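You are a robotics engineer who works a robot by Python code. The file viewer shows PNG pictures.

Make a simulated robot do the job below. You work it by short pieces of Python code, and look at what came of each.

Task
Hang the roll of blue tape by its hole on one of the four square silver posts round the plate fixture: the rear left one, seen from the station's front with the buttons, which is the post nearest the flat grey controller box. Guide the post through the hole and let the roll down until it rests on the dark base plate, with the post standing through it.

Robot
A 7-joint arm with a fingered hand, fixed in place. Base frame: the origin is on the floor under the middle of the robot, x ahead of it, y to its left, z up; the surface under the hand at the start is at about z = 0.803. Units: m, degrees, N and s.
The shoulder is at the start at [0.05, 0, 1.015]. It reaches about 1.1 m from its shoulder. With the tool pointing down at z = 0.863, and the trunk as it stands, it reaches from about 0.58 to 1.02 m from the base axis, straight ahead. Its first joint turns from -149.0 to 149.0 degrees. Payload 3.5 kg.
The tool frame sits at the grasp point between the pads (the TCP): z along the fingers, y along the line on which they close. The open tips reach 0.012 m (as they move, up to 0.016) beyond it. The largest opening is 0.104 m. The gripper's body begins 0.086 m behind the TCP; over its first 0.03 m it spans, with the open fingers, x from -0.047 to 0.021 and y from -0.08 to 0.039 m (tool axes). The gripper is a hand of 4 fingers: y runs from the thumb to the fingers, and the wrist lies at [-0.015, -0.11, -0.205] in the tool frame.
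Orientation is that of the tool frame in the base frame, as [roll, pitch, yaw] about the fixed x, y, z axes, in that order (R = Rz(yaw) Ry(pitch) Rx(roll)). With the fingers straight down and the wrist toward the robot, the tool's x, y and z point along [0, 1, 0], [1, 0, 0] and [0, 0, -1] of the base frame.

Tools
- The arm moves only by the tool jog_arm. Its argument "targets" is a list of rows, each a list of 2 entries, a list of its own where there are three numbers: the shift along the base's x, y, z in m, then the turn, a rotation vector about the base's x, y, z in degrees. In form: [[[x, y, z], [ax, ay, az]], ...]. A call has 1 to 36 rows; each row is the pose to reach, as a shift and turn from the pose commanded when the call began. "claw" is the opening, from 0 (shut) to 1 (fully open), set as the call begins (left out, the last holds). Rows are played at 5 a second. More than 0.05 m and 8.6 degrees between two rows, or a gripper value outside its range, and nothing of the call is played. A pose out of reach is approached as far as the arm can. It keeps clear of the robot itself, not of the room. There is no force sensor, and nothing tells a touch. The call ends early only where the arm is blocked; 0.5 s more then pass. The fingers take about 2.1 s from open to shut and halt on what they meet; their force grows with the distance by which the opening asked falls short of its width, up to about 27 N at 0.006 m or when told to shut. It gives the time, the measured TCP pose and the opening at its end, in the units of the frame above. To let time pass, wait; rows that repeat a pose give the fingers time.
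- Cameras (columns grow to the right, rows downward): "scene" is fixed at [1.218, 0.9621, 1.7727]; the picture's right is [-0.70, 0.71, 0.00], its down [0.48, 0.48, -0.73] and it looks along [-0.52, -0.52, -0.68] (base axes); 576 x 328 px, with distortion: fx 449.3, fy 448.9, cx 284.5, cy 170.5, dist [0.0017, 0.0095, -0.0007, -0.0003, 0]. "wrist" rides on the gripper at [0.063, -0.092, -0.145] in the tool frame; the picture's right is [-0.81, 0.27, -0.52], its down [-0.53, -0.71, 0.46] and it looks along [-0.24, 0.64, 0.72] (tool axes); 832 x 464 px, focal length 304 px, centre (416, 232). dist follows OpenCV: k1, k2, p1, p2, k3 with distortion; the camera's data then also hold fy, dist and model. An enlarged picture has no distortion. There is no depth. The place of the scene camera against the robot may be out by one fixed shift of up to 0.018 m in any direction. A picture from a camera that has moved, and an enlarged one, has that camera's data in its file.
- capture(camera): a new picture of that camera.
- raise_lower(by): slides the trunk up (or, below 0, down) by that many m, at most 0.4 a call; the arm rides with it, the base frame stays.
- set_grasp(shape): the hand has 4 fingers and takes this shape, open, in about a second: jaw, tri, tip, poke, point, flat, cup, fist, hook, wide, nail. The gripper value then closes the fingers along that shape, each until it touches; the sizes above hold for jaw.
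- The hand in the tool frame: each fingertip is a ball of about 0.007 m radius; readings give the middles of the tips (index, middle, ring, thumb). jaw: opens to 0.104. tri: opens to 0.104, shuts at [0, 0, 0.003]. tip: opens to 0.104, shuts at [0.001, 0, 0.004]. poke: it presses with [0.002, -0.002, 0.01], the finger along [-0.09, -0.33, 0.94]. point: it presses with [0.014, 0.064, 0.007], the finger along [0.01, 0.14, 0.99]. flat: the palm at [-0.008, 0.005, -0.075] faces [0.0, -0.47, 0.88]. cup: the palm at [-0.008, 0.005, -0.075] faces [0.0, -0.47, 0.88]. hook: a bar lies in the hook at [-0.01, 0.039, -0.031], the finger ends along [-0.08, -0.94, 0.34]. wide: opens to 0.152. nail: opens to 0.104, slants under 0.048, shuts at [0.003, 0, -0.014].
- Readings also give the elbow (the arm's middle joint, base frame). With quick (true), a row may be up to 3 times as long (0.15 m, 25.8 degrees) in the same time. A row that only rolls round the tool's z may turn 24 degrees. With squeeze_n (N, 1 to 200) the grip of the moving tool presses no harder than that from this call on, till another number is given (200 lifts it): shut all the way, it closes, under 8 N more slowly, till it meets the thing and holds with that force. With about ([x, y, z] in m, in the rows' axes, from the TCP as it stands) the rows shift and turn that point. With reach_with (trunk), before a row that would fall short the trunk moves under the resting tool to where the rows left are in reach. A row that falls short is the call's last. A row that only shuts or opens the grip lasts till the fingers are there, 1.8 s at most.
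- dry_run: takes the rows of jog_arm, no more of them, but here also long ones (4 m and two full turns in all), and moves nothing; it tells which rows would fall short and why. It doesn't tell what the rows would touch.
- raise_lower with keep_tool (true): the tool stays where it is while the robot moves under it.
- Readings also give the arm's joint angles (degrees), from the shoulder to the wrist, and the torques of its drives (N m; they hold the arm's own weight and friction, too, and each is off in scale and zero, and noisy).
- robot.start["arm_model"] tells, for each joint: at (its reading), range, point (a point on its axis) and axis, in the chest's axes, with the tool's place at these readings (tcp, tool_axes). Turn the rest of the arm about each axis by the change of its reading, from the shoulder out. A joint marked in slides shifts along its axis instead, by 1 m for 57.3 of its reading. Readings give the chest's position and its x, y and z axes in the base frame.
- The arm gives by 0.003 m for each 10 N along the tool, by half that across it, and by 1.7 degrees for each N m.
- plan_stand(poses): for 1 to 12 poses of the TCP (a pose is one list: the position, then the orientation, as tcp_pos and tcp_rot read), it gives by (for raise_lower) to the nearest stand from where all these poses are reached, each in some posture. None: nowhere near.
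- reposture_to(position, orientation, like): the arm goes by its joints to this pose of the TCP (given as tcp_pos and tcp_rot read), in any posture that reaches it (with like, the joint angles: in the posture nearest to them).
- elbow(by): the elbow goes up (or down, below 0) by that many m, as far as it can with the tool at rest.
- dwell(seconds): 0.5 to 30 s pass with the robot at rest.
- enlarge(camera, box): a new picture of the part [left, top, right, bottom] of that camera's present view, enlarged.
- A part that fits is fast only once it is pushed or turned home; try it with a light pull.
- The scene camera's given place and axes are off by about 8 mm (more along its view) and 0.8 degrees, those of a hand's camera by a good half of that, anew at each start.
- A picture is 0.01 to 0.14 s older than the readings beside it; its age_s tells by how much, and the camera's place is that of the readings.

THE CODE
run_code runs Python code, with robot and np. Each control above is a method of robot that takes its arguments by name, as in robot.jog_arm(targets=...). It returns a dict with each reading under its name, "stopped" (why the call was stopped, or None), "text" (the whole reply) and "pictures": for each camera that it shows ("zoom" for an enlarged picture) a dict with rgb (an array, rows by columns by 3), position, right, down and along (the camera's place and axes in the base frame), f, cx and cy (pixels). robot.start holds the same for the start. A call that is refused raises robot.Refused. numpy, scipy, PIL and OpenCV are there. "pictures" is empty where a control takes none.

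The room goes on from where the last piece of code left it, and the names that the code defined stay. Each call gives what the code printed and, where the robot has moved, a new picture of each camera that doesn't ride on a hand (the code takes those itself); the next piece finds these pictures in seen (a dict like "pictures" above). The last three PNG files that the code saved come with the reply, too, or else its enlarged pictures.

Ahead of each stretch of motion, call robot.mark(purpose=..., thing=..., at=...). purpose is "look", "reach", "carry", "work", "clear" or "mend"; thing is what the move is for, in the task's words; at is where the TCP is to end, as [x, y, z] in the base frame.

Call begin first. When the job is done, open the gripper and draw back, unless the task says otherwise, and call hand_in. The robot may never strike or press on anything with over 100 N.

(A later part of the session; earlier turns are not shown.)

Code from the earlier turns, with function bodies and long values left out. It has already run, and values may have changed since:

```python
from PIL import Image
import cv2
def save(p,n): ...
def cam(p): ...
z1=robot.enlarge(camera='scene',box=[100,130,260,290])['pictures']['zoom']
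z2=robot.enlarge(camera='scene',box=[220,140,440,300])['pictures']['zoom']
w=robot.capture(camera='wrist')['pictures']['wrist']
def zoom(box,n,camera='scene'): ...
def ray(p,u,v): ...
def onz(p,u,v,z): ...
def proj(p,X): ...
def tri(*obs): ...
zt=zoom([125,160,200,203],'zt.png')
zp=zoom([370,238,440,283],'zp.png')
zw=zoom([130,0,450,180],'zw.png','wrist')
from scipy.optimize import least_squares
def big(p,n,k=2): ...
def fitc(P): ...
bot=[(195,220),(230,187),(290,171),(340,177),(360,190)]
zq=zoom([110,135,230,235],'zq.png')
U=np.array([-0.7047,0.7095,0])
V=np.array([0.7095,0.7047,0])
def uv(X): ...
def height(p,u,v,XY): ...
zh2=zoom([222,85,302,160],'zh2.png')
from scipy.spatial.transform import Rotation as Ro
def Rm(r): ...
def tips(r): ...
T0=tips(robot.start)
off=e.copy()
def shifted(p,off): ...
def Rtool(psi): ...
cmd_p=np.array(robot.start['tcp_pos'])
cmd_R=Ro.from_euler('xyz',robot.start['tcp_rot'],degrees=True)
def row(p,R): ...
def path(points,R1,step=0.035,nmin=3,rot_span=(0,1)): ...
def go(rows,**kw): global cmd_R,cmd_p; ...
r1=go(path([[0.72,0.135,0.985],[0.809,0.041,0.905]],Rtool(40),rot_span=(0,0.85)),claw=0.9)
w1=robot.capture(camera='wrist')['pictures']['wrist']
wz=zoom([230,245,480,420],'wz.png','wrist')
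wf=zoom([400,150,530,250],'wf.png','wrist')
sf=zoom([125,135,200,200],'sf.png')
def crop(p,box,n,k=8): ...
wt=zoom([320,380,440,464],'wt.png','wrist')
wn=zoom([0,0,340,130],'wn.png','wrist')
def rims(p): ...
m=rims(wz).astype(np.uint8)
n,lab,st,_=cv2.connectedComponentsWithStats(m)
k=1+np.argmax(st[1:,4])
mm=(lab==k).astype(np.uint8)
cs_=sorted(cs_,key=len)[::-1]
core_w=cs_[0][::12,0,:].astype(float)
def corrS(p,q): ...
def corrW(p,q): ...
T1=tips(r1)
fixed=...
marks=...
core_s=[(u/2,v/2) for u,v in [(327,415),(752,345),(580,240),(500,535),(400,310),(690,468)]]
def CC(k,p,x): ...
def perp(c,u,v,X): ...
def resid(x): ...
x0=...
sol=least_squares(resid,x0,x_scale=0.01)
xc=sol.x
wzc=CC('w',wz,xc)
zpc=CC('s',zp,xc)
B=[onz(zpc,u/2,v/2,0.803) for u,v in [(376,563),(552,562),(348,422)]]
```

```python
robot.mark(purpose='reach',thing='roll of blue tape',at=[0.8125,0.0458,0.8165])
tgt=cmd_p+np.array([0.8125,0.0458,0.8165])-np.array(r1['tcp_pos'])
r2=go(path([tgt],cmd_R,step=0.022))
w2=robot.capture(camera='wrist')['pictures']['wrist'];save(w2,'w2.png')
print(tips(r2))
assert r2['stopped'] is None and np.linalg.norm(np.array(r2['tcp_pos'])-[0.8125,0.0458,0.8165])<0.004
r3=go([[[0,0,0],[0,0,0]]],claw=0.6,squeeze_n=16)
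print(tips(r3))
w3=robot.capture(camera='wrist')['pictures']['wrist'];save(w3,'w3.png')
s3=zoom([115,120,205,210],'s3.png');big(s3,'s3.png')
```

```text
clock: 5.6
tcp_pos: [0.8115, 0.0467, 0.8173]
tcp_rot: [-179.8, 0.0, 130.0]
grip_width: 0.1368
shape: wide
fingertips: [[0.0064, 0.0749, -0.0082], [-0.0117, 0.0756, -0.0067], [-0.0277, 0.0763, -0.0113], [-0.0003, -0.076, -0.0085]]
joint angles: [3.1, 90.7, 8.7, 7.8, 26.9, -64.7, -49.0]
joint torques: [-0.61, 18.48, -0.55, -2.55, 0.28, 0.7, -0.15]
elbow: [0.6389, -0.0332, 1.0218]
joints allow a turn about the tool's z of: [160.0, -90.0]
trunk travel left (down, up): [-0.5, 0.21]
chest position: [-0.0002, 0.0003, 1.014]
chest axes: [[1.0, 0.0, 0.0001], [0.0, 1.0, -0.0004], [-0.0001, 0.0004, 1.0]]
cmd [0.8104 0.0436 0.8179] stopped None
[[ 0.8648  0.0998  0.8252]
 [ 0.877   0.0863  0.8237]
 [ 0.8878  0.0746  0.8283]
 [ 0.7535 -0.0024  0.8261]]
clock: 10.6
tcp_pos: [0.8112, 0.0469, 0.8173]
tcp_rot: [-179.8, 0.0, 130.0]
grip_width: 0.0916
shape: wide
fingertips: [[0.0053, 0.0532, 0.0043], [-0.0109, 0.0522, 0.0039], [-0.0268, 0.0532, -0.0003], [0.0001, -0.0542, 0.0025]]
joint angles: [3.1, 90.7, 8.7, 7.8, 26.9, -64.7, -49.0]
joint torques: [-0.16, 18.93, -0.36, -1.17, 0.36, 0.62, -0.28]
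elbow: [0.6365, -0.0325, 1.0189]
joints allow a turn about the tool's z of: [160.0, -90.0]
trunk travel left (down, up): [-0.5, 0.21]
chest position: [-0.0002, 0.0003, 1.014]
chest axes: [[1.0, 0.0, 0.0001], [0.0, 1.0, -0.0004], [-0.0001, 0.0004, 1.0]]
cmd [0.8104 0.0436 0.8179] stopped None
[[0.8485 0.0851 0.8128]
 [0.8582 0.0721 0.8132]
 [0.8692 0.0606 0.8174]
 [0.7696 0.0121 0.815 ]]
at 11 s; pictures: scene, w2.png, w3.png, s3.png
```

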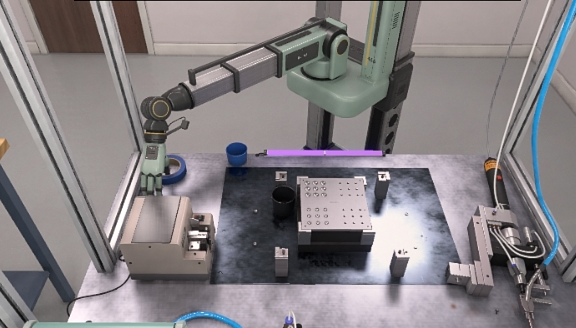

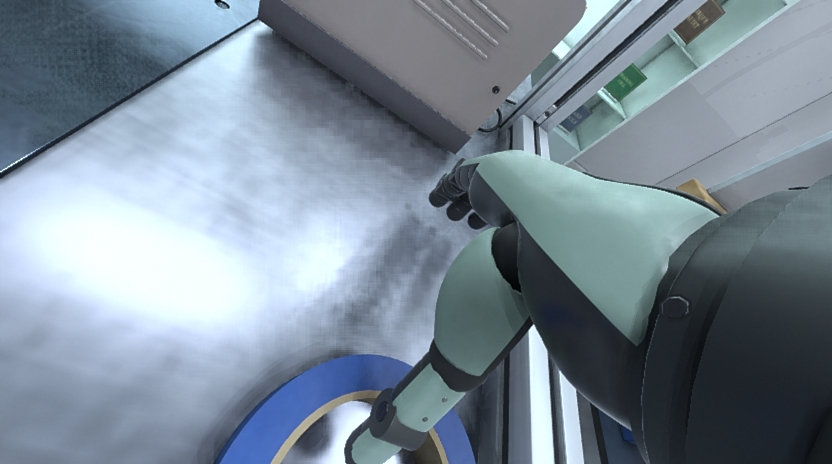

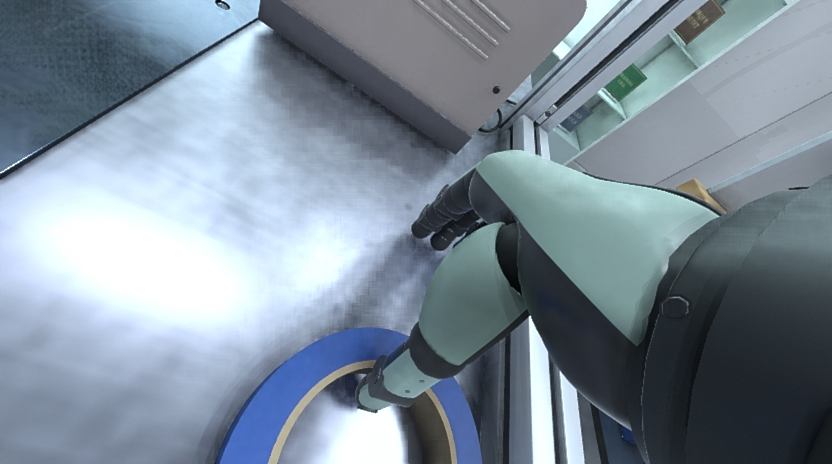

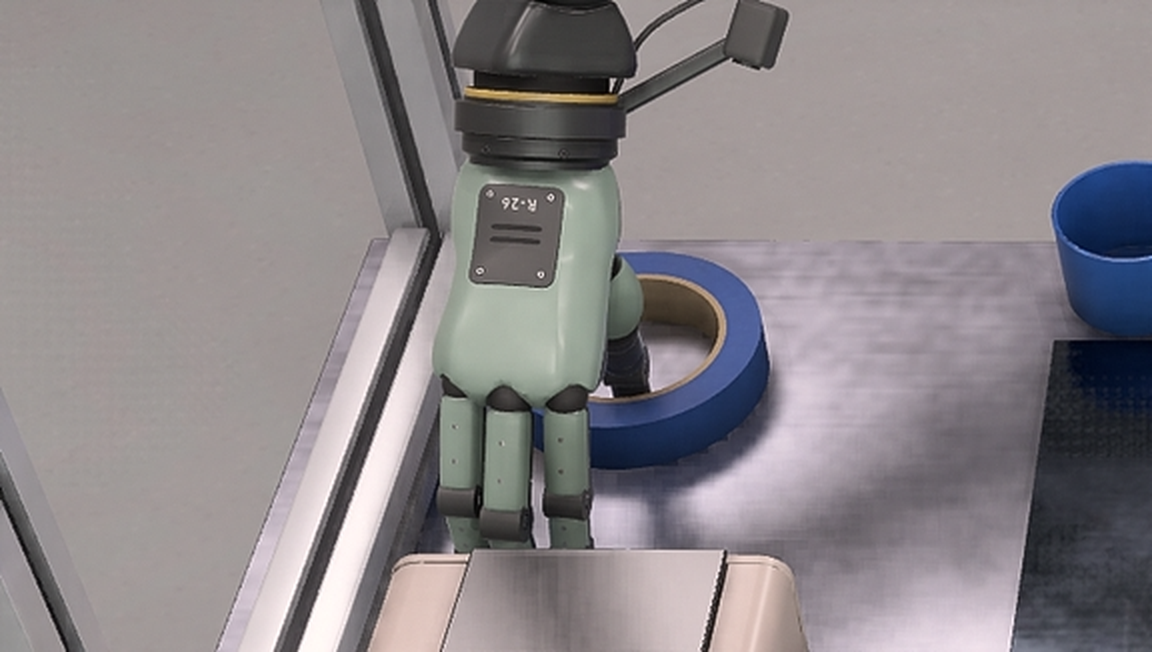

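```python
def core_fit(p,z=0.825,pts=None):
    c=corrW(p,xc[6:12])
    P=np.array([onz(c,u,v,z) for u,v in pts]);return fitc(P)
print('after descent',core_fit(w2,pts=[(216,463),(250,410),(300,374),(355,354),(400,360),(470,430),(477,463)]))
wz3=zoom([200,305,500,464],'wz3.png','wrist')
s3c=corrS(s3,xc[:6])
print('scene',fitc([onz(s3c,u/2,v/2,0.825) for u,v in [(660,252),(720,265),(760,310),(755,370),(700,415),(610,437)]]))
print('wrist',core_fit(w3,pts=[(222,463),(250,395),(300,347),(360,327),(400,332),(470,410),(481,463)]))
sa=robot.capture(camera='scene')['pictures']['scene'];big(sa,'sa.png')
print(np.abs(sa['rgb'].astype(int)-seen['scene']['rgb'].astype(int)).mean())
print('upright',uv(onz(corrS(zq,xc[:6]),448/2,135/2,0.801)),'rail',uv(onz(corrS(zq,xc[:6]),365/2,385/2,0.801)),'table front',uv(onz(s3c,900/2,241/2,0.801)))
```

```text
after descent (array([ 0.7456, -0.0231,  0.0589]), np.float64(0.001302273360873095))
scene (array([ 0.7564, -0.0102,  0.0583]), np.float64(0.0015261941094204048))
wrist (array([ 0.755 , -0.0107,  0.0563]), np.float64(0.001046301568926579))
0.7993609558491418
upright [-0.6157  0.4488  0.801 ] rail [-0.6147  0.6219  0.801 ] table front [-0.44    0.4351  0.801 ]
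at 11 s; pictures: wz3.png, sa.png
```

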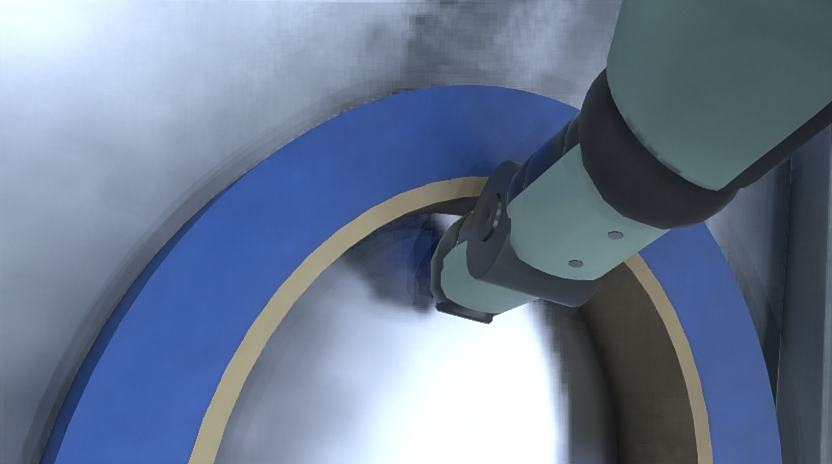

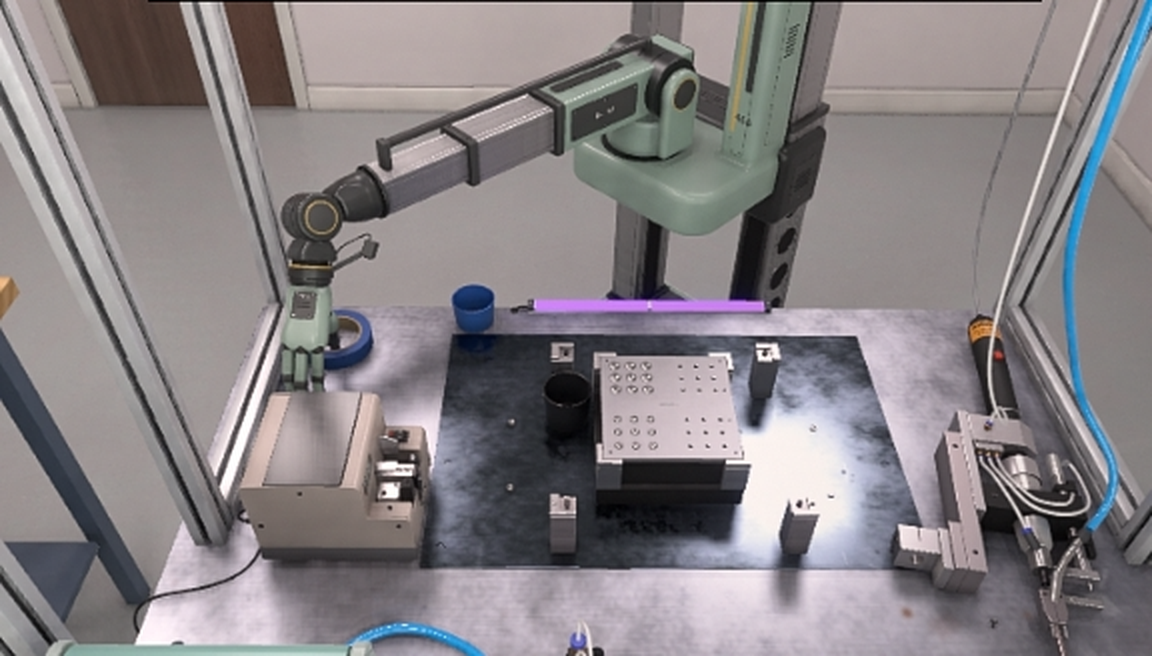

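```python
robot.mark(purpose='mend',thing='roll of blue tape',at=[0.7524,-0.0064,0.8165])
d=cmd_p-np.array(r3['tcp_pos'])
pts=np.array([[0.806,0.042,0.838],[0.782,0.021,0.851],[0.756,-0.003,0.841],[0.7524,-0.0064,0.8165]])+d
rows=path(pts,Rtool(35),step=0.02,rot_span=(0.15,0.7))
print(np.array([r[0] for r in rows])+cmd_p-d)
r4=go(rows,claw=0.9)
w4=robot.capture(camera='wrist')['pictures']['wrist'];save(w4,'w4.png')
s4=zoom([115,110,215,205],'s4.png');big(s4,'s4.png')
print(tips(r4))
```

```text
[[ 0.8105  0.0462  0.8218]
 [ 0.8066  0.0426  0.8368]
 [ 0.7955  0.0329  0.8476]
 [ 0.7797  0.0189  0.8512]
 [ 0.7641  0.0046  0.8486]
 [ 0.7545 -0.0044  0.8373]
 [ 0.7525 -0.0063  0.8213]
 [ 0.7524 -0.0064  0.8165]]
clock: 12.7
tcp_pos: [0.7522, -0.008, 0.8161]
tcp_rot: [-180.0, 0.1, 125.3]
grip_width: 0.1362
shape: wide
fingertips: [[0.005, 0.0749, -0.0078], [-0.0115, 0.0762, -0.0072], [-0.0272, 0.0759, -0.0101], [0.0005, -0.0757, -0.0073]]
joint angles: [7.7, 90.7, 6.9, 6.1, 26.9, -64.4, -49.0]
joint torques: [-0.37, 17.94, -0.15, -1.69, 0.35, 0.68, -0.17]
elbow: [0.5719, -0.0673, 1.0189]
joints allow a turn about the tool's z of: [160.0, -90.0]
trunk travel left (down, up): [-0.5, 0.21]
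chest position: [-0.0003, 0.0002, 1.014]
chest axes: [[1.0, 0.0, 0.0002], [0.0, 1.0, -0.0003], [-0.0002, 0.0003, 1.0]]
cmd [ 0.7516 -0.0097  0.8171] stopped None
[[ 0.8104  0.0394  0.8239]
 [ 0.821   0.0267  0.8233]
 [ 0.8299  0.0137  0.8262]
 [ 0.6901 -0.0513  0.8234]]
at 13 s; pictures: scene, w4.png, s4.png
```

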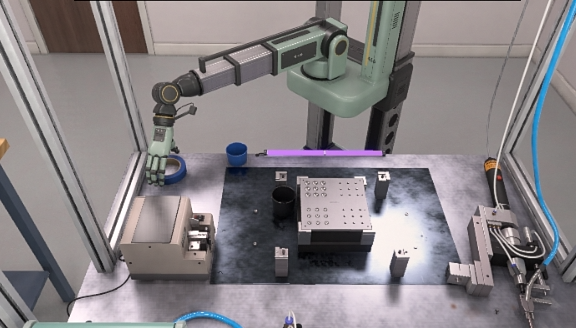

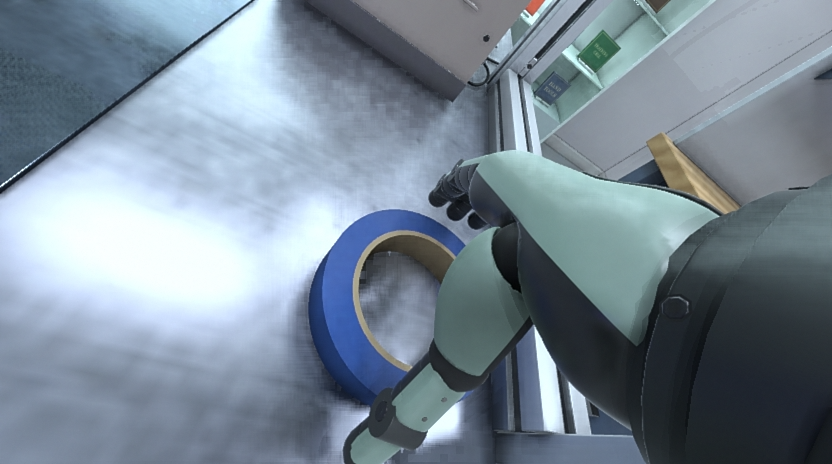

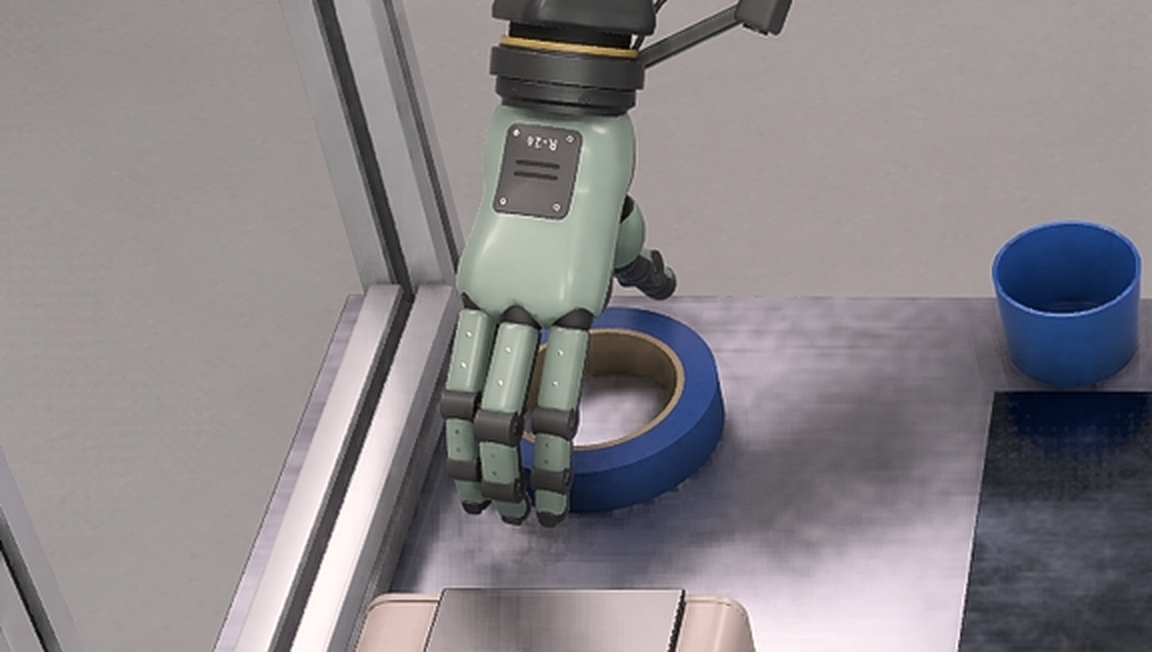

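```python
f,_=core_fit(w4,pts=[(322,300),(330,252),(360,219),(395,209),(440,224),(335,350),(365,388)])
print(f,Rm(r4).T@(np.array([f[0],f[1],0.825])-r4['tcp_pos']))
robot.mark(purpose='reach',thing='roll of blue tape',at=[0.7524,-0.007,0.8165])
r5=go([[[0,0,0],[0,0,0]]],claw=0.6,squeeze_n=16)
print(tips(r5))
w5=robot.capture(camera='wrist')['pictures']['wrist'];save(w5,'w5.png')
s5=zoom([125,130,205,200],'s5.png');big(s5,'s5.png')
```

```text
[ 0.754  -0.012   0.0557] [-0.0043 -0.0008 -0.0089]
clock: 14.3
tcp_pos: [0.7537, -0.008, 0.819]
tcp_rot: [179.6, 0.2, 125.2]
grip_width: 0.1074
shape: wide
fingertips: [[0.0075, 0.0586, 0.0028], [-0.0121, 0.0577, 0.004], [-0.0282, 0.0539, -0.0008], [0.0016, -0.0631, -0.0001]]
joint angles: [7.7, 90.8, 6.9, 6.0, 27.2, -64.4, -49.0]
joint torques: [1.23, 14.62, -0.75, -2.18, -0.15, -0.05, -0.32]
elbow: [0.5727, -0.0709, 1.0215]
joints allow a turn about the tool's z of: [160.0, -90.0]
trunk travel left (down, up): [-0.5, 0.21]
chest position: [-0.0005, 0.0003, 1.014]
chest axes: [[1.0, 0.0001, 0.0004], [-0.0001, 1.0, -0.0004], [-0.0004, 0.0004, 1.0]]
cmd [ 0.7516 -0.0097  0.8171] stopped None
[[ 0.7973  0.0319  0.8166]
 [ 0.8079  0.0154  0.8154]
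 [ 0.814   0.      0.8203]
 [ 0.7012 -0.0431  0.8187]]
at 14 s; pictures: scene, w5.png, s5.png
```

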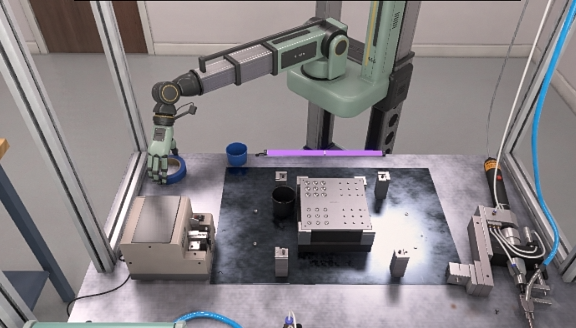

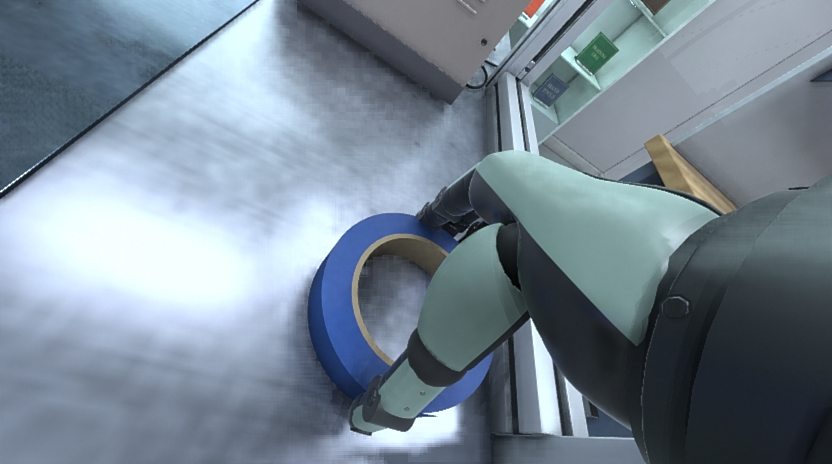

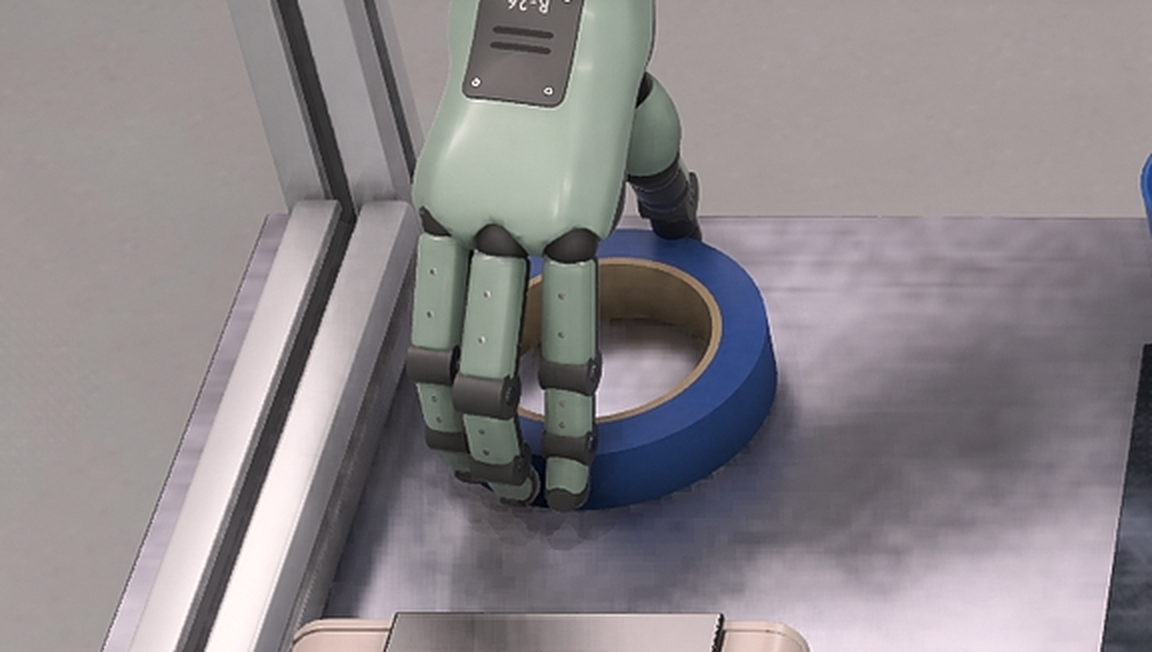

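```python
robot.mark(purpose='carry',thing='roll of blue tape',at=[0.556,0.706,0.822])
r6=go(path([[0.7505,-0.007,0.845],[0.741,0.016,0.895]],cmd_R,step=0.025))
w6=robot.capture(camera='wrist')['pictures']['wrist'];save(w6,'w6.png')
s6=zoom([120,105,220,195],'s6.png');big(s6,'s6.png')
wz6=zoom([280,190,520,440],'wz6.png','wrist')
```

```text
clock: 15.8
tcp_pos: [0.7422, 0.0156, 0.8939]
tcp_rot: [-179.9, 0.2, 125.2]
grip_width: 0.1068
shape: wide
fingertips: [[0.0068, 0.06, 0.0019], [-0.0117, 0.0589, 0.0036], [-0.0282, 0.0539, -0.0008], [0.0012, -0.0605, -0.0002]]
joint angles: [5.5, 97.9, 6.7, 5.8, 24.6, -70.0, -43.5]
joint torques: [-0.04, 18.12, 6.34, 1.5, 0.43, 0.69, -0.15]
elbow: [0.5619, -0.0498, 1.0854]
joints allow a turn about the tool's z of: [150.0, -40.0]
trunk travel left (down, up): [-0.5, 0.21]
chest position: [-0.0003, 0.0003, 1.0139]
chest axes: [[1.0, 0.0, 0.0002], [0.0, 1.0, -0.0004], [-0.0002, 0.0004, 1.0]]
cmd [0.741 0.016 0.895] stopped None
at 16 s; pictures: scene, w6.png, s6.png, wz6.png
```

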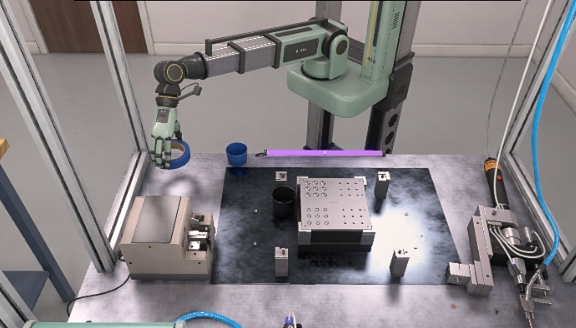

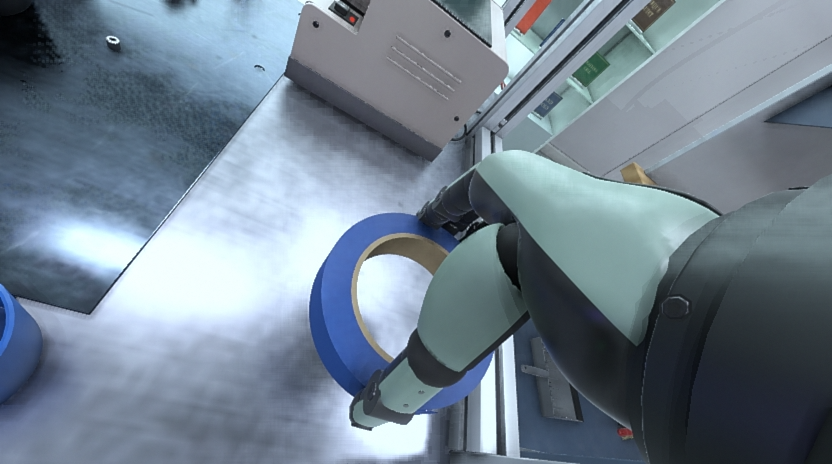

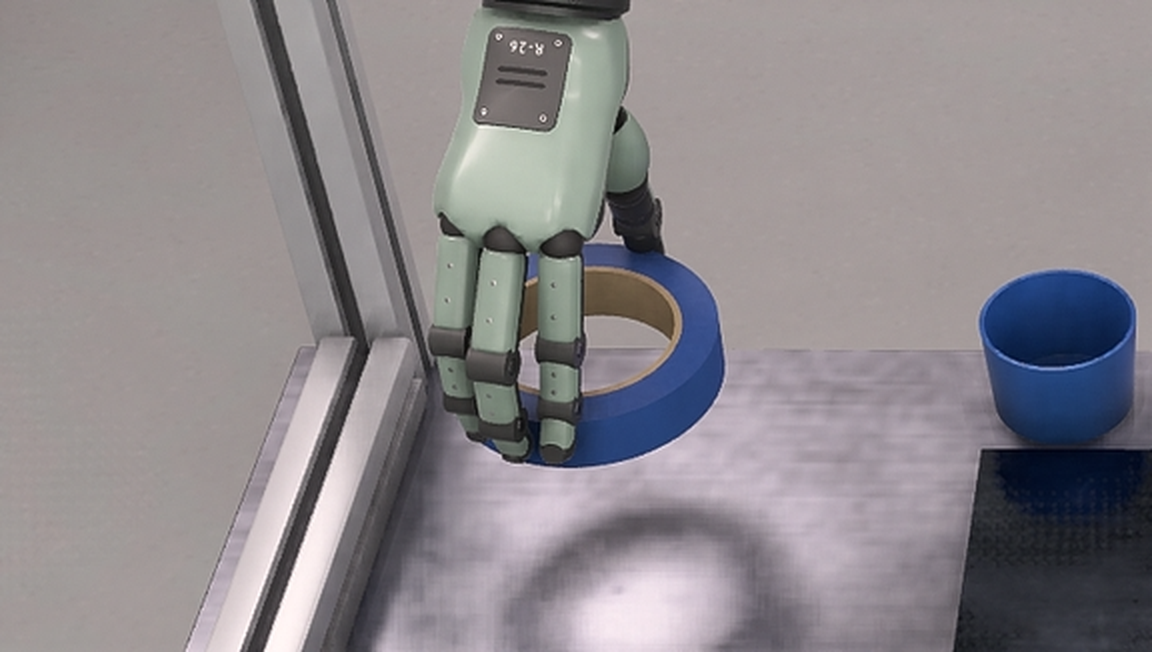

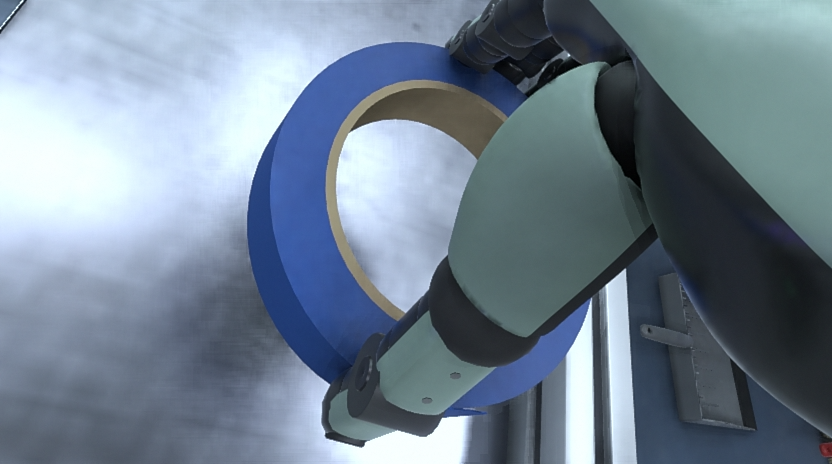

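```python
robot.mark(purpose='carry',thing='roll of blue tape',at=[0.556,0.706,0.822])
rows=path([[0.708,0.13,0.945],[0.625,0.42,0.962],[0.572,0.605,0.952]],Rtool(45),step=0.04)
print(np.array([r[0] for r in rows])+cmd_p)
r7=go(rows)
w7=robot.capture(camera='wrist')['pictures']['wrist'];save(w7,'w7.png')
s7=zoom([320,170,460,290],'s7.png');big(s7,'s7.png')
print(proj(corrW(w7,xc[6:12]),[[0.5555,0.7052,0.803],[0.5555,0.7052,0.879]]))
```

```text
[[0.7403 0.0185 0.8962]
 [0.7382 0.0258 0.8999]
 [0.7338 0.0407 0.9073]
 [0.7271 0.0639 0.9185]
 [0.7184 0.094  0.9318]
 [0.7088 0.1273 0.9441]
 [0.6989 0.1615 0.9535]
 [0.6889 0.1963 0.9601]
 [0.6788 0.2318 0.9642]
 [0.6685 0.2676 0.9663]
 [0.6582 0.3038 0.9668]
 [0.6478 0.3401 0.966 ]
 [0.6374 0.3764 0.9644]
 [0.6271 0.4127 0.9624]
 [0.6168 0.4488 0.9604]
 [0.6065 0.4847 0.9584]
 [0.5963 0.5202 0.9565]
 [0.587  0.5527 0.9548]
 [0.5798 0.578  0.9534]
 [0.5751 0.5943 0.9526]
 [0.5728 0.6023 0.9521]
 [0.572  0.605  0.952 ]]
clock: 21.5
tcp_pos: [0.5738, 0.6049, 0.9527]
tcp_rot: [179.8, -0.2, 134.8]
grip_width: 0.108
shape: wide
fingertips: [[0.0051, 0.0573, 0.0023], [-0.0111, 0.0595, 0.004], [-0.0274, 0.0538, 0.0012], [0.0009, -0.0615, 0.0005]]
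joint angles: [-48.3, 101.7, 9.0, 8.3, -2.1, -64.6, 3.9]
joint torques: [0.59, 19.32, 8.04, 3.6, -0.06, 1.07, -0.32]
elbow: [0.4436, 0.4409, 1.137]
joints allow a turn about the tool's z of: [100.0, -70.0]
trunk travel left (down, up): [-0.5, 0.21]
chest position: [-0.0005, 0.0012, 1.014]
chest axes: [[1.0, 0.0, 0.0004], [0.0, 1.0, -0.0013], [-0.0004, 0.0013, 1.0]]
cmd [0.572 0.605 0.952] stopped None
[[278.6205 250.9507]
 [296.6406 212.345 ]]
at 22 s; pictures: scene, w7.png, s7.png
```

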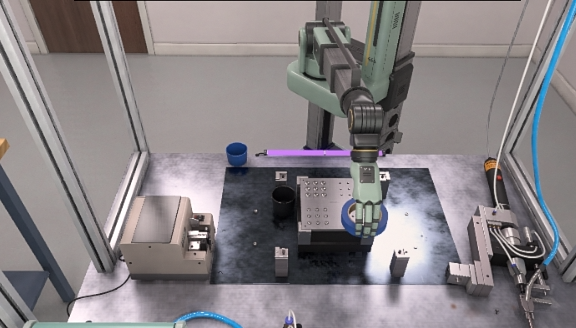

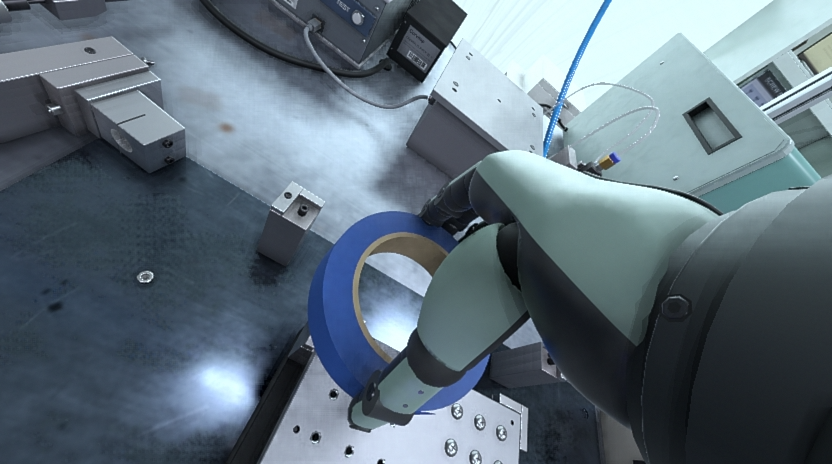

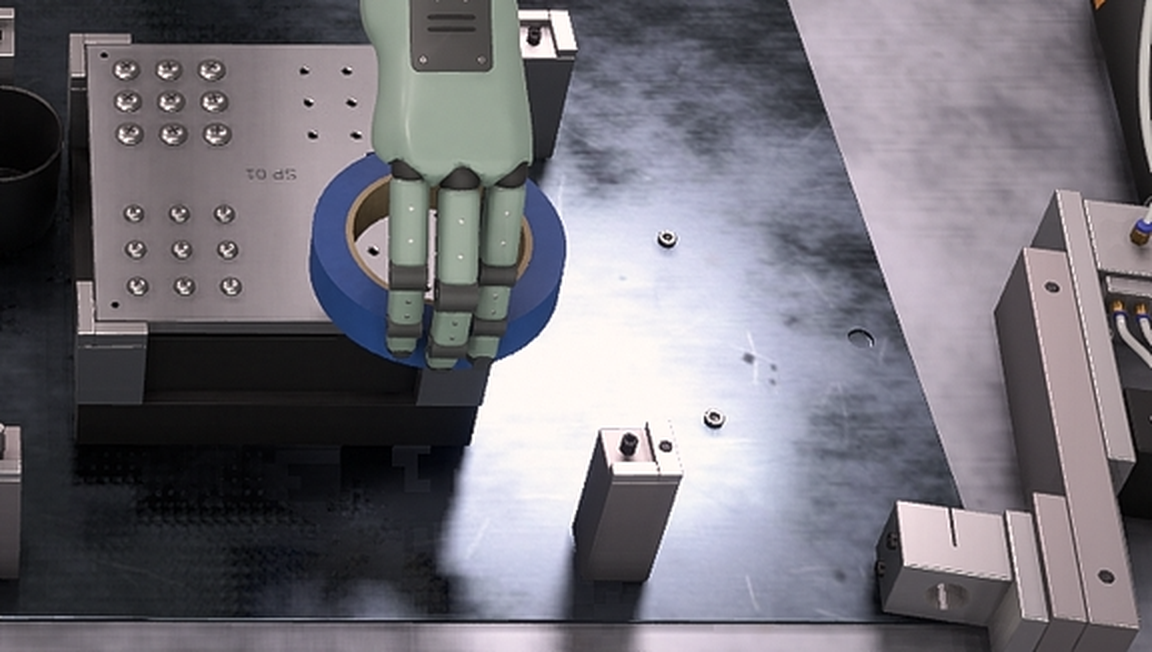

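```python
w7c=corrW(w7,xc[6:12])
print('flat box foot',[uv(onz(w7c,u,v,0.801)) for u,v in [(407,147),(452,176)]])
fb=onz(w7c,407,147,0.801);print('its height',height(w7c,429,102,fb))
print('other box foot',[uv(onz(w7c,u,v,0.801)) for u,v in [(352,66),(290,15)]])
wp=zoom([235,165,345,280],'wp.png','wrist')
wb=zoom([240,0,600,190],'wb.png','wrist')
wr=zoom([280,190,520,440],'wr.png','wrist')
```

```text
flat box foot [array([0.0472, 1.1555, 0.801 ]), array([-0.0428,  1.1647,  0.801 ])]
its height [0.7779 0.8576 0.884 ]
other box foot [array([0.1927, 1.2465, 0.801 ]), array([0.3111, 1.2538, 0.801 ])]
at 22 s; pictures: wp.png, wb.png, wr.png
```

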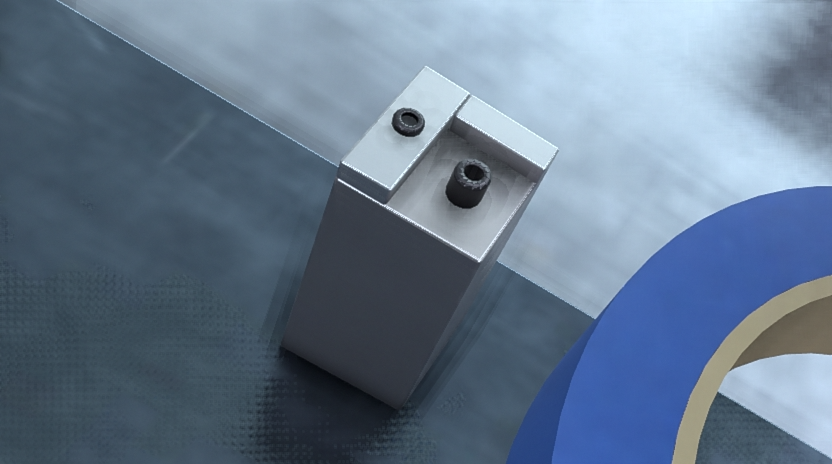

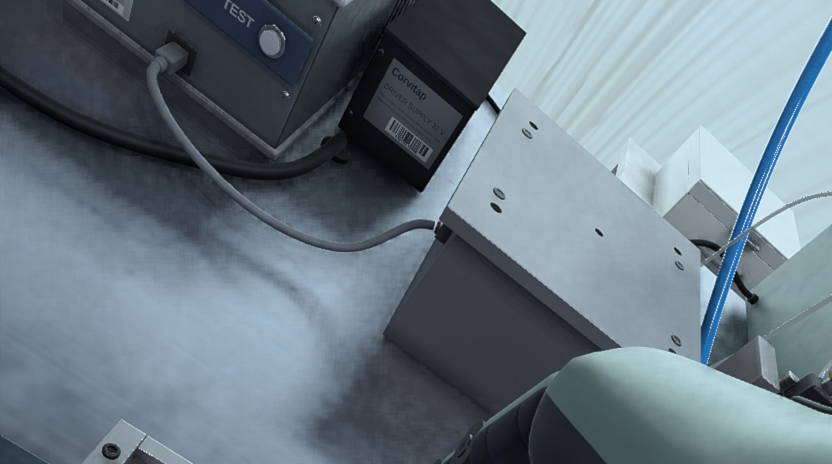

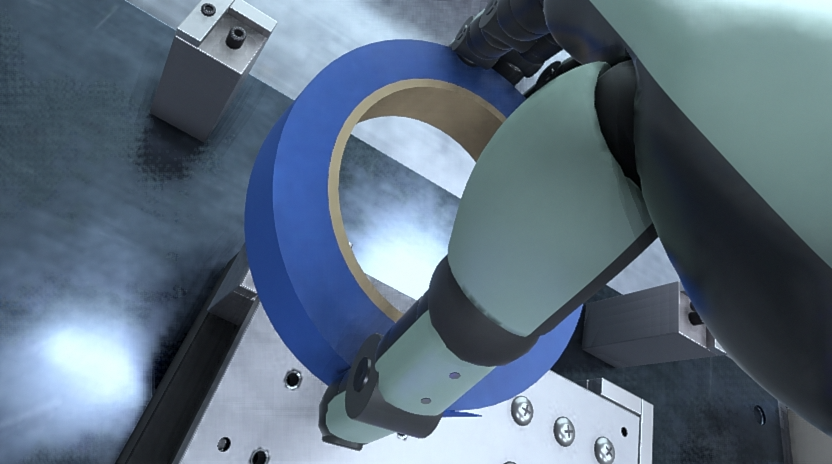

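```python
wpc=corrW(wp,xc[6:12]);zpc=corrS(zp,xc[:6])
pp={'rearleft top':((643,280),(426,66)),'rearright top':((456,280),(559,149)),'frontleft top':((609,136),(340,163)),'frontright low':((422,159),(480,262)),'screw':((503,185),(472,173)),'screw2':((598,201),(408,120)),'fr base':((348,422),(398,409))}
PP={}
for k,(a,b) in pp.items():
    X,e=tri((zpc,a[0]/2,a[1]/2),(wpc,*b));PP[k]=X;print(k,X,e)
print('centre',(PP['rearright top']+PP['frontleft top'])/2,(PP['rearleft top']+PP['frontright low'])/2)
print('wrist only base',onz(wpc,398,409,0.803),onz(wpc,281,346,0.803))
def fit_roll(obs,c0):
    def res(q):
        c=q[:3];n=np.array([q[3],q[4],1.]);n/=np.linalg.norm(n);R=[]
        for p,pts,rad,dz in obs:
            cc=c+n*dz
            for u,v in pts:
                o,d=ray(p,u,v);X=o+d*((cc-o)@n)/(d@n);R.append(np.linalg.norm(X-cc)-rad)
        return np.array(R)
    s_=least_squares(res,[*c0,0,0],x_scale=[.01,.01,.01,.1,.1]);return s_.x,np.abs(s_.fun).max()
wrc=corrW(wr,xc[6:12]);s7c=corrS(s7,xc[:6])
obsw=[(wrc,[(273,200),(290,112),(340,57),(405,39),(445,45),(287,275),(582,310),(555,362),(490,405)],0.056,0),
 (wrc,[(245,215),(255,150),(262,305),(300,360)],0.056,-0.024),
 (wrc,[(328,190),(345,120),(380,88),(420,78),(470,92),(345,260),(395,318)],0.0406,0),
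 (wrc,[(358,122),(390,116),(440,130),(475,162)],0.0377,-0.024)]
obss=[(s7c,[(u/2,v/2) for u,v in [(311,235),(330,182),(370,154),(535,180),(566,245),(545,300),(335,295)]],0.056,0),(s7c,[(u/2,v/2) for u,v in [(325,305),(380,355),(520,347),(550,312)]],0.056,-0.024)]
for ob in (obsw,obsw+obss):
    q,e=fit_roll(ob,np.array(r7['tcp_pos'])+[0,0,0.006]);print(q,e,'tool',Rm(r7).T@(q[:3]-r7['tcp_pos']),'tilt u,v',np.degrees([q[3:5]@U[:2],q[3:5]@V[:2]]))
w6c=corrW(wz6,xc[6:12])
q6,e=fit_roll([(w6c,[(270,200),(288,112),(340,58),(405,42),(445,46),(284,275),(588,310),(555,367),(495,403)],0.056,0),(w6c,[(248,215),(258,160),(264,305),(300,357)],0.056,-0.024),(w6c,[(326,190),(345,118),(380,89),(420,80),(470,92),(343,260),(395,319)],0.0406,0),(w6c,[(358,127),(395,119),(440,131),(477,158)],0.0377,-0.024)],np.array(r6['tcp_pos']))
print('earlier',Rm(r6).T@(q6[:3]-r6['tcp_pos']),np.degrees([q6[3:5]@U[:2],q6[3:5]@V[:2]]),e)
```

```text
rearleft top [0.5567 0.7278 0.8886] [0.0009, 0.0009]
rearright top [0.5783 0.7064 0.8884] [0.0012, 0.0012]
frontleft top [0.5358 0.7071 0.8883] [0.0009, 0.0009]
frontright low [0.5576 0.6861 0.8823] [0.0011, 0.0011]
screw [0.5583 0.7013 0.8904] [0.0012, 0.0012]
screw2 [0.5496 0.7142 0.8902] [0.0012, 0.0012]
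fr base [0.5575 0.686  0.8059] [0.0011, 0.0011]
centre [0.557  0.7068 0.8883] [0.5571 0.7069 0.8854]
wrist only base [0.5578 0.688  0.803 ] [0.5364 0.709  0.803 ]
[ 0.5782  0.6009  0.9592  0.0285 -0.0108] 0.0008283690154817988 tool [-0.0059  0.0003 -0.0065] tilt u,v [-1.5877  0.7226]
[ 0.578   0.5991  0.9599  0.0428 -0.0468] 0.003391354385178076 tool [-0.007  -0.0011 -0.0073] tilt u,v [-3.628  -0.1504]
earlier [-0.0029 -0.0004 -0.0062] [2.1938 1.0479] 0.0006663537175751397
at 22 s; pictures: none, as the robot has not moved
```

```python
post=np.array([0.557,0.707,0.888])
d=cmd_p-np.array(r7['tcp_pos']);print(d)
txy=post+0.006*U+0.003*V
robot.mark(purpose='carry',thing='roll of blue tape',at=[float(txy[0]),float(txy[1]),0.822])
pts=np.array([[0.561,0.682,0.942],[txy[0],txy[1],0.918]])+d
r8=go(path(pts,cmd_R,step=0.025))
w8=zoom([280,190,520,440],'w8.png','wrist')
s8=zoom([360,200,450,290],'s8.png');big(s8,'s8.png')
```

```text
[-0.0018  0.0001 -0.0007]
clock: 23.4
tcp_pos: [0.5535, 0.7156, 0.9186]
tcp_rot: [179.8, -0.1, 134.8]
grip_width: 0.1089
shape: wide
fingertips: [[0.0051, 0.0573, 0.0023], [-0.0112, 0.0581, 0.0035], [-0.0274, 0.0538, 0.0012], [-0.001, -0.062, -0.0007]]
joint angles: [-55.1, 98.2, 10.9, 10.2, -6.9, -61.6, 11.6]
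joint torques: [0.02, 21.51, 5.03, 0.86, -0.21, 1.13, -0.17]
elbow: [0.4296, 0.543, 1.1094]
joints allow a turn about the tool's z of: [80.0, -80.0]
trunk travel left (down, up): [-0.5, 0.21]
chest position: [0.0005, 0.0009, 1.0141]
chest axes: [[1.0, 0.0, 0.0004], [0.0, 1.0, -0.0015], [-0.0004, 0.0015, 1.0]]
cmd [0.5531 0.7135 0.9173] stopped None
at 23 s; pictures: scene, w8.png, s8.png
```

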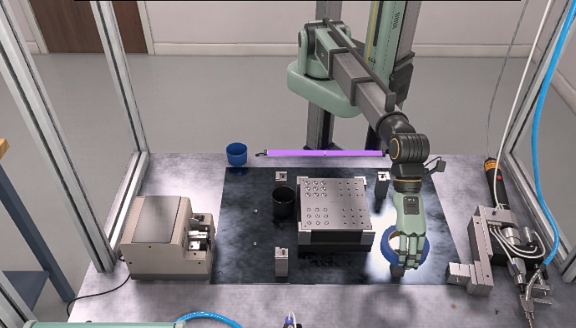

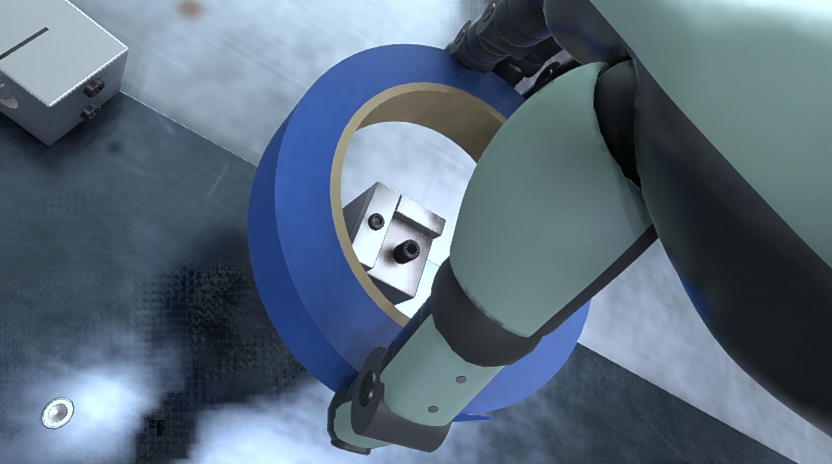

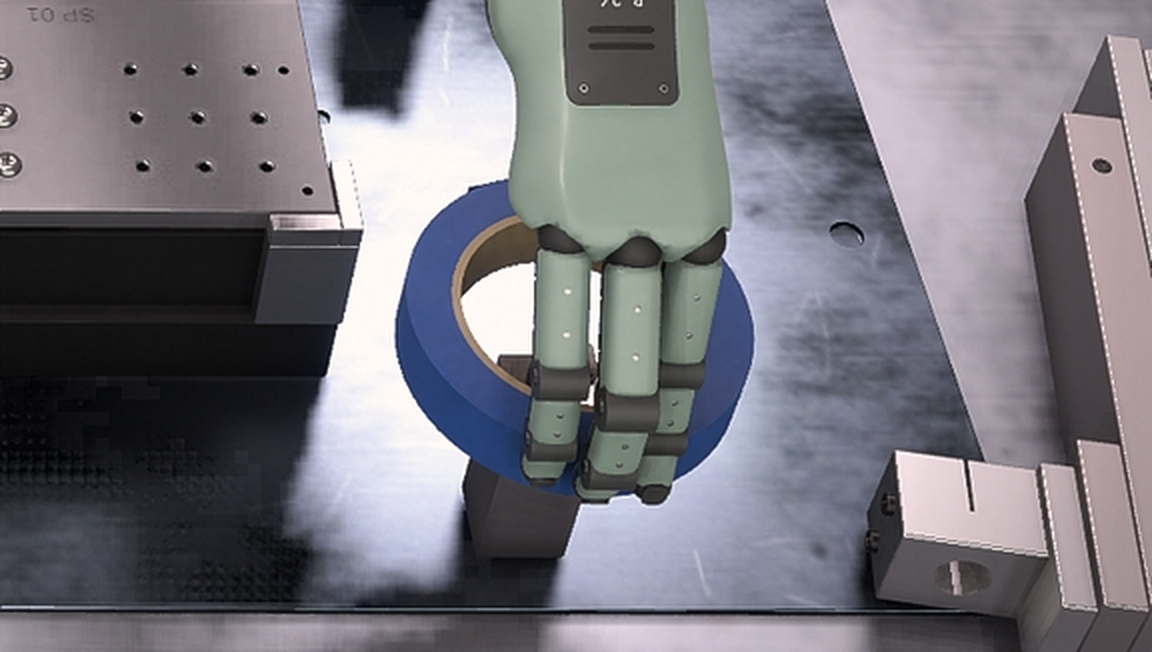

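```python
w8c=corrW(w8,xc[6:12])
for k,b in {'rearleft top':(379,181),'rearright top':(445,220),'screw':(411,248),'screw2':(376,221)}.items():
    print(k,onz(w8c,*b,PP[k][2]),PP[k],tri((wpc,*pp[k][1]),(w8c,*b)))
q8,e=fit_roll([(w8c,[(275,200),(290,117),(340,62),(405,44),(445,49),(288,275),(590,310),(558,372),(497,413)],0.056,0),(w8c,[(248,220),(258,160),(264,305),(300,362)],0.056,-0.024),(w8c,[(330,190),(347,123),(380,93),(420,82),(470,96),(346,260),(398,323)],0.0406,0),(w8c,[(360,128),(395,121),(440,134),(477,162)],0.0377,-0.024)],np.array(r8['tcp_pos']))
print(q8,e,'tool',Rm(r8).T@(q8[:3]-r8['tcp_pos']),np.degrees([q8[3:5]@U[:2],q8[3:5]@V[:2]]),'hole-post uv',uv(q8[:3]-post))
```

```text
rearleft top [0.5548 0.7317 0.8886] [0.5567 0.7278 0.8886] (array([0.5588, 0.733 , 0.882 ]), [0.0001, 0.0001])
rearright top [0.5756 0.7107 0.8884] [0.5783 0.7064 0.8884] (array([0.5808, 0.7113, 0.8815]), [0.0003, 0.0003])
screw [0.5563 0.7057 0.8904] [0.5583 0.7013 0.8904] (array([0.5603, 0.706 , 0.8839]), [0.0, 0.0])
screw2 [0.5472 0.7184 0.8902] [0.5496 0.7142 0.8902] (array([0.5512, 0.7193, 0.8834]), [0.0002, 0.0002])
[0.5557 0.712  0.9258 0.0158 0.0183] 0.0005118824280461801 tool [-0.0041 -0.001  -0.0072] [0.1034 1.382 ] hole-post uv [0.0045 0.0026 0.0378]
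at 23 s; pictures: none, as the robot has not moved
```

```python
sh=-0.002*U+0.002*V
robot.mark(purpose='carry',thing='roll of blue tape',at=[0.556,0.7155,0.82])
zs=[0.914,0.904,0.890,0.874,0.858,0.844,0.834,0.827,0.823,0.8205]
z0=r8['tcp_pos'][2]
rows=[[list(map(float,sh*min(1,(i+1)/3)+np.array([0,0,z-z0]))),[0,0,0]] for i,z in enumerate(zs)]
r9=go(rows)
w9=zoom([280,170,520,440],'w9.png','wrist')
s9=zoom([355,215,445,300],'s9.png');big(s9,'s9.png')
```

```text
clock: 25.7
tcp_pos: [0.5572, 0.7138, 0.8226]
tcp_rot: [179.3, -0.1, 134.8]
grip_width: 0.1073
shape: wide
fingertips: [[0.0051, 0.0573, 0.0023], [-0.0126, 0.058, 0.0046], [-0.027, 0.0543, 0.0022], [0.0016, -0.0623, -0.001]]
joint angles: [-54.9, 90.9, 10.7, 10.0, -7.3, -54.0, 12.5]
joint torques: [-0.01, 17.11, -0.63, -2.42, -0.13, -0.04, -0.28]
elbow: [0.4314, 0.5403, 1.025]
joints allow a turn about the tool's z of: [80.0, -80.0]
trunk travel left (down, up): [-0.5, 0.21]
chest position: [0.0002, 0.0005, 1.0142]
chest axes: [[1.0, 0.0, 0.0007], [0.0, 1.0, -0.0011], [-0.0007, 0.0011, 1.0]]
cmd [0.5559 0.7135 0.8192] stopped None
at 26 s; pictures: scene, w9.png, s9.png
```

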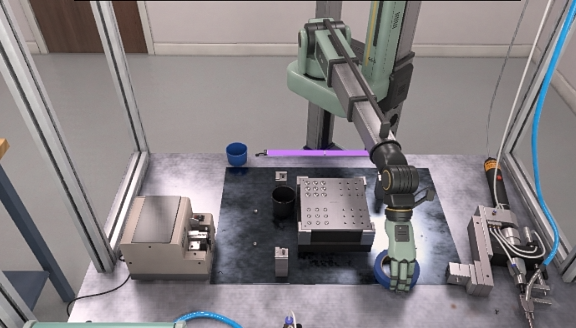

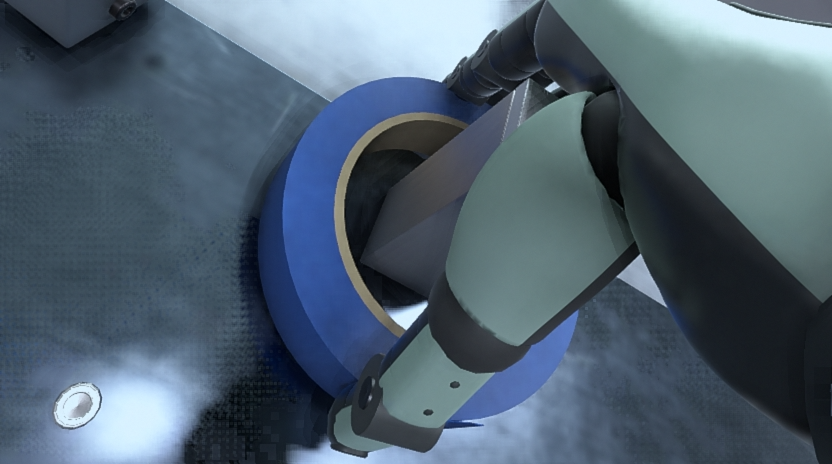

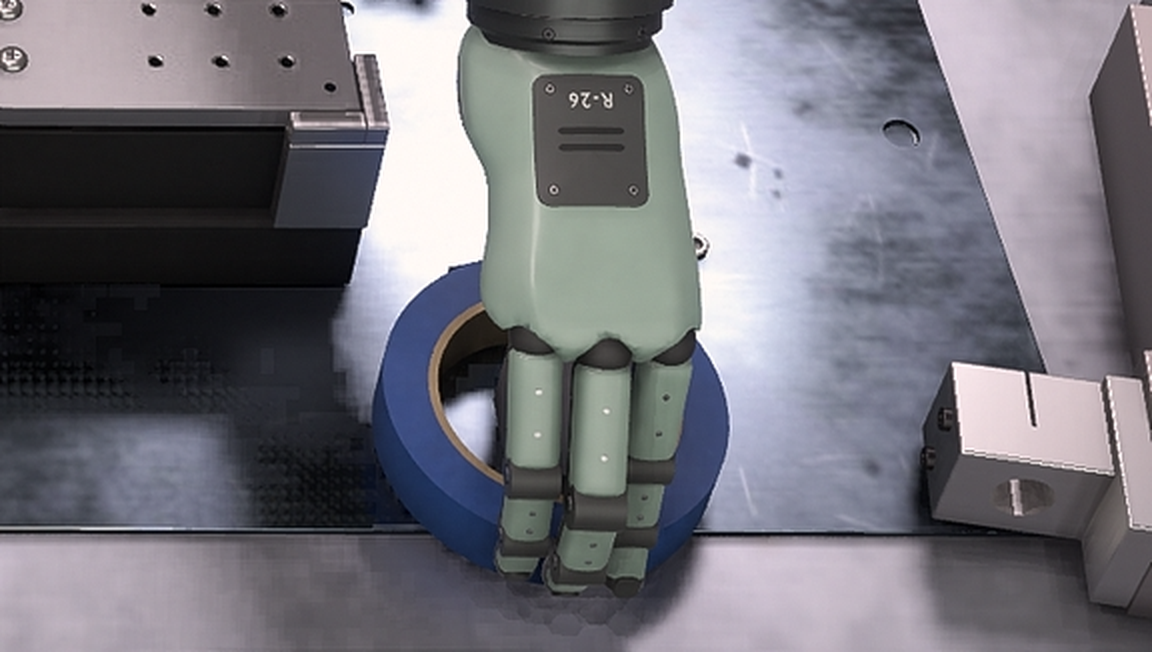

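```python
w9c=corrW(w9,xc[6:12])
q9,e=fit_roll([(w9c,[(283,220),(297,145),(345,94),(405,77),(440,81),(296,295),(578,315),(548,378),(490,415)],0.056,0),(w9c,[(258,240),(268,183),(272,315),(305,372)],0.056,-0.024),(w9c,[(334,215),(350,152),(380,123),(420,112),(460,121),(350,280),(395,334)],0.0406,0),(w9c,[(365,153),(390,149),(422,158)],0.0377,-0.024)],np.array(r9['tcp_pos']))
print(q9,e,'tool',Rm(r9).T@(q9[:3]-r9['tcp_pos']),np.degrees([q9[3:5]@U[:2],q9[3:5]@V[:2]]))
print('post foot',tri((w9c,360,261),(wpc,281,346)), onz(w9c,360,261,q9[2]-0.024))
print('screw head',tri((w9c,78,406),(w8c,58,412),(corrS(zp,xc[:6]),727/2,130/2)))
wg=zoom([420,175,510,240],'wg.png','wrist')
sg=zoom([372,262,428,298],'sg.png');big(sg,'sg.png')
```

```text
[0.5585 0.7097 0.8287 0.019  0.0247] 0.0019236888989938514 tool [-0.0038 -0.002  -0.0061] [0.2361 1.7664]
post foot (array([0.5373, 0.7105, 0.7998]), [0.0002, 0.0002]) [0.535  0.7102 0.8047]
screw head (array([0.4559, 0.7001, 0.8069]), [0.0011, 0.0025, 0.0036])
at 26 s; pictures: wg.png, sg.png
```

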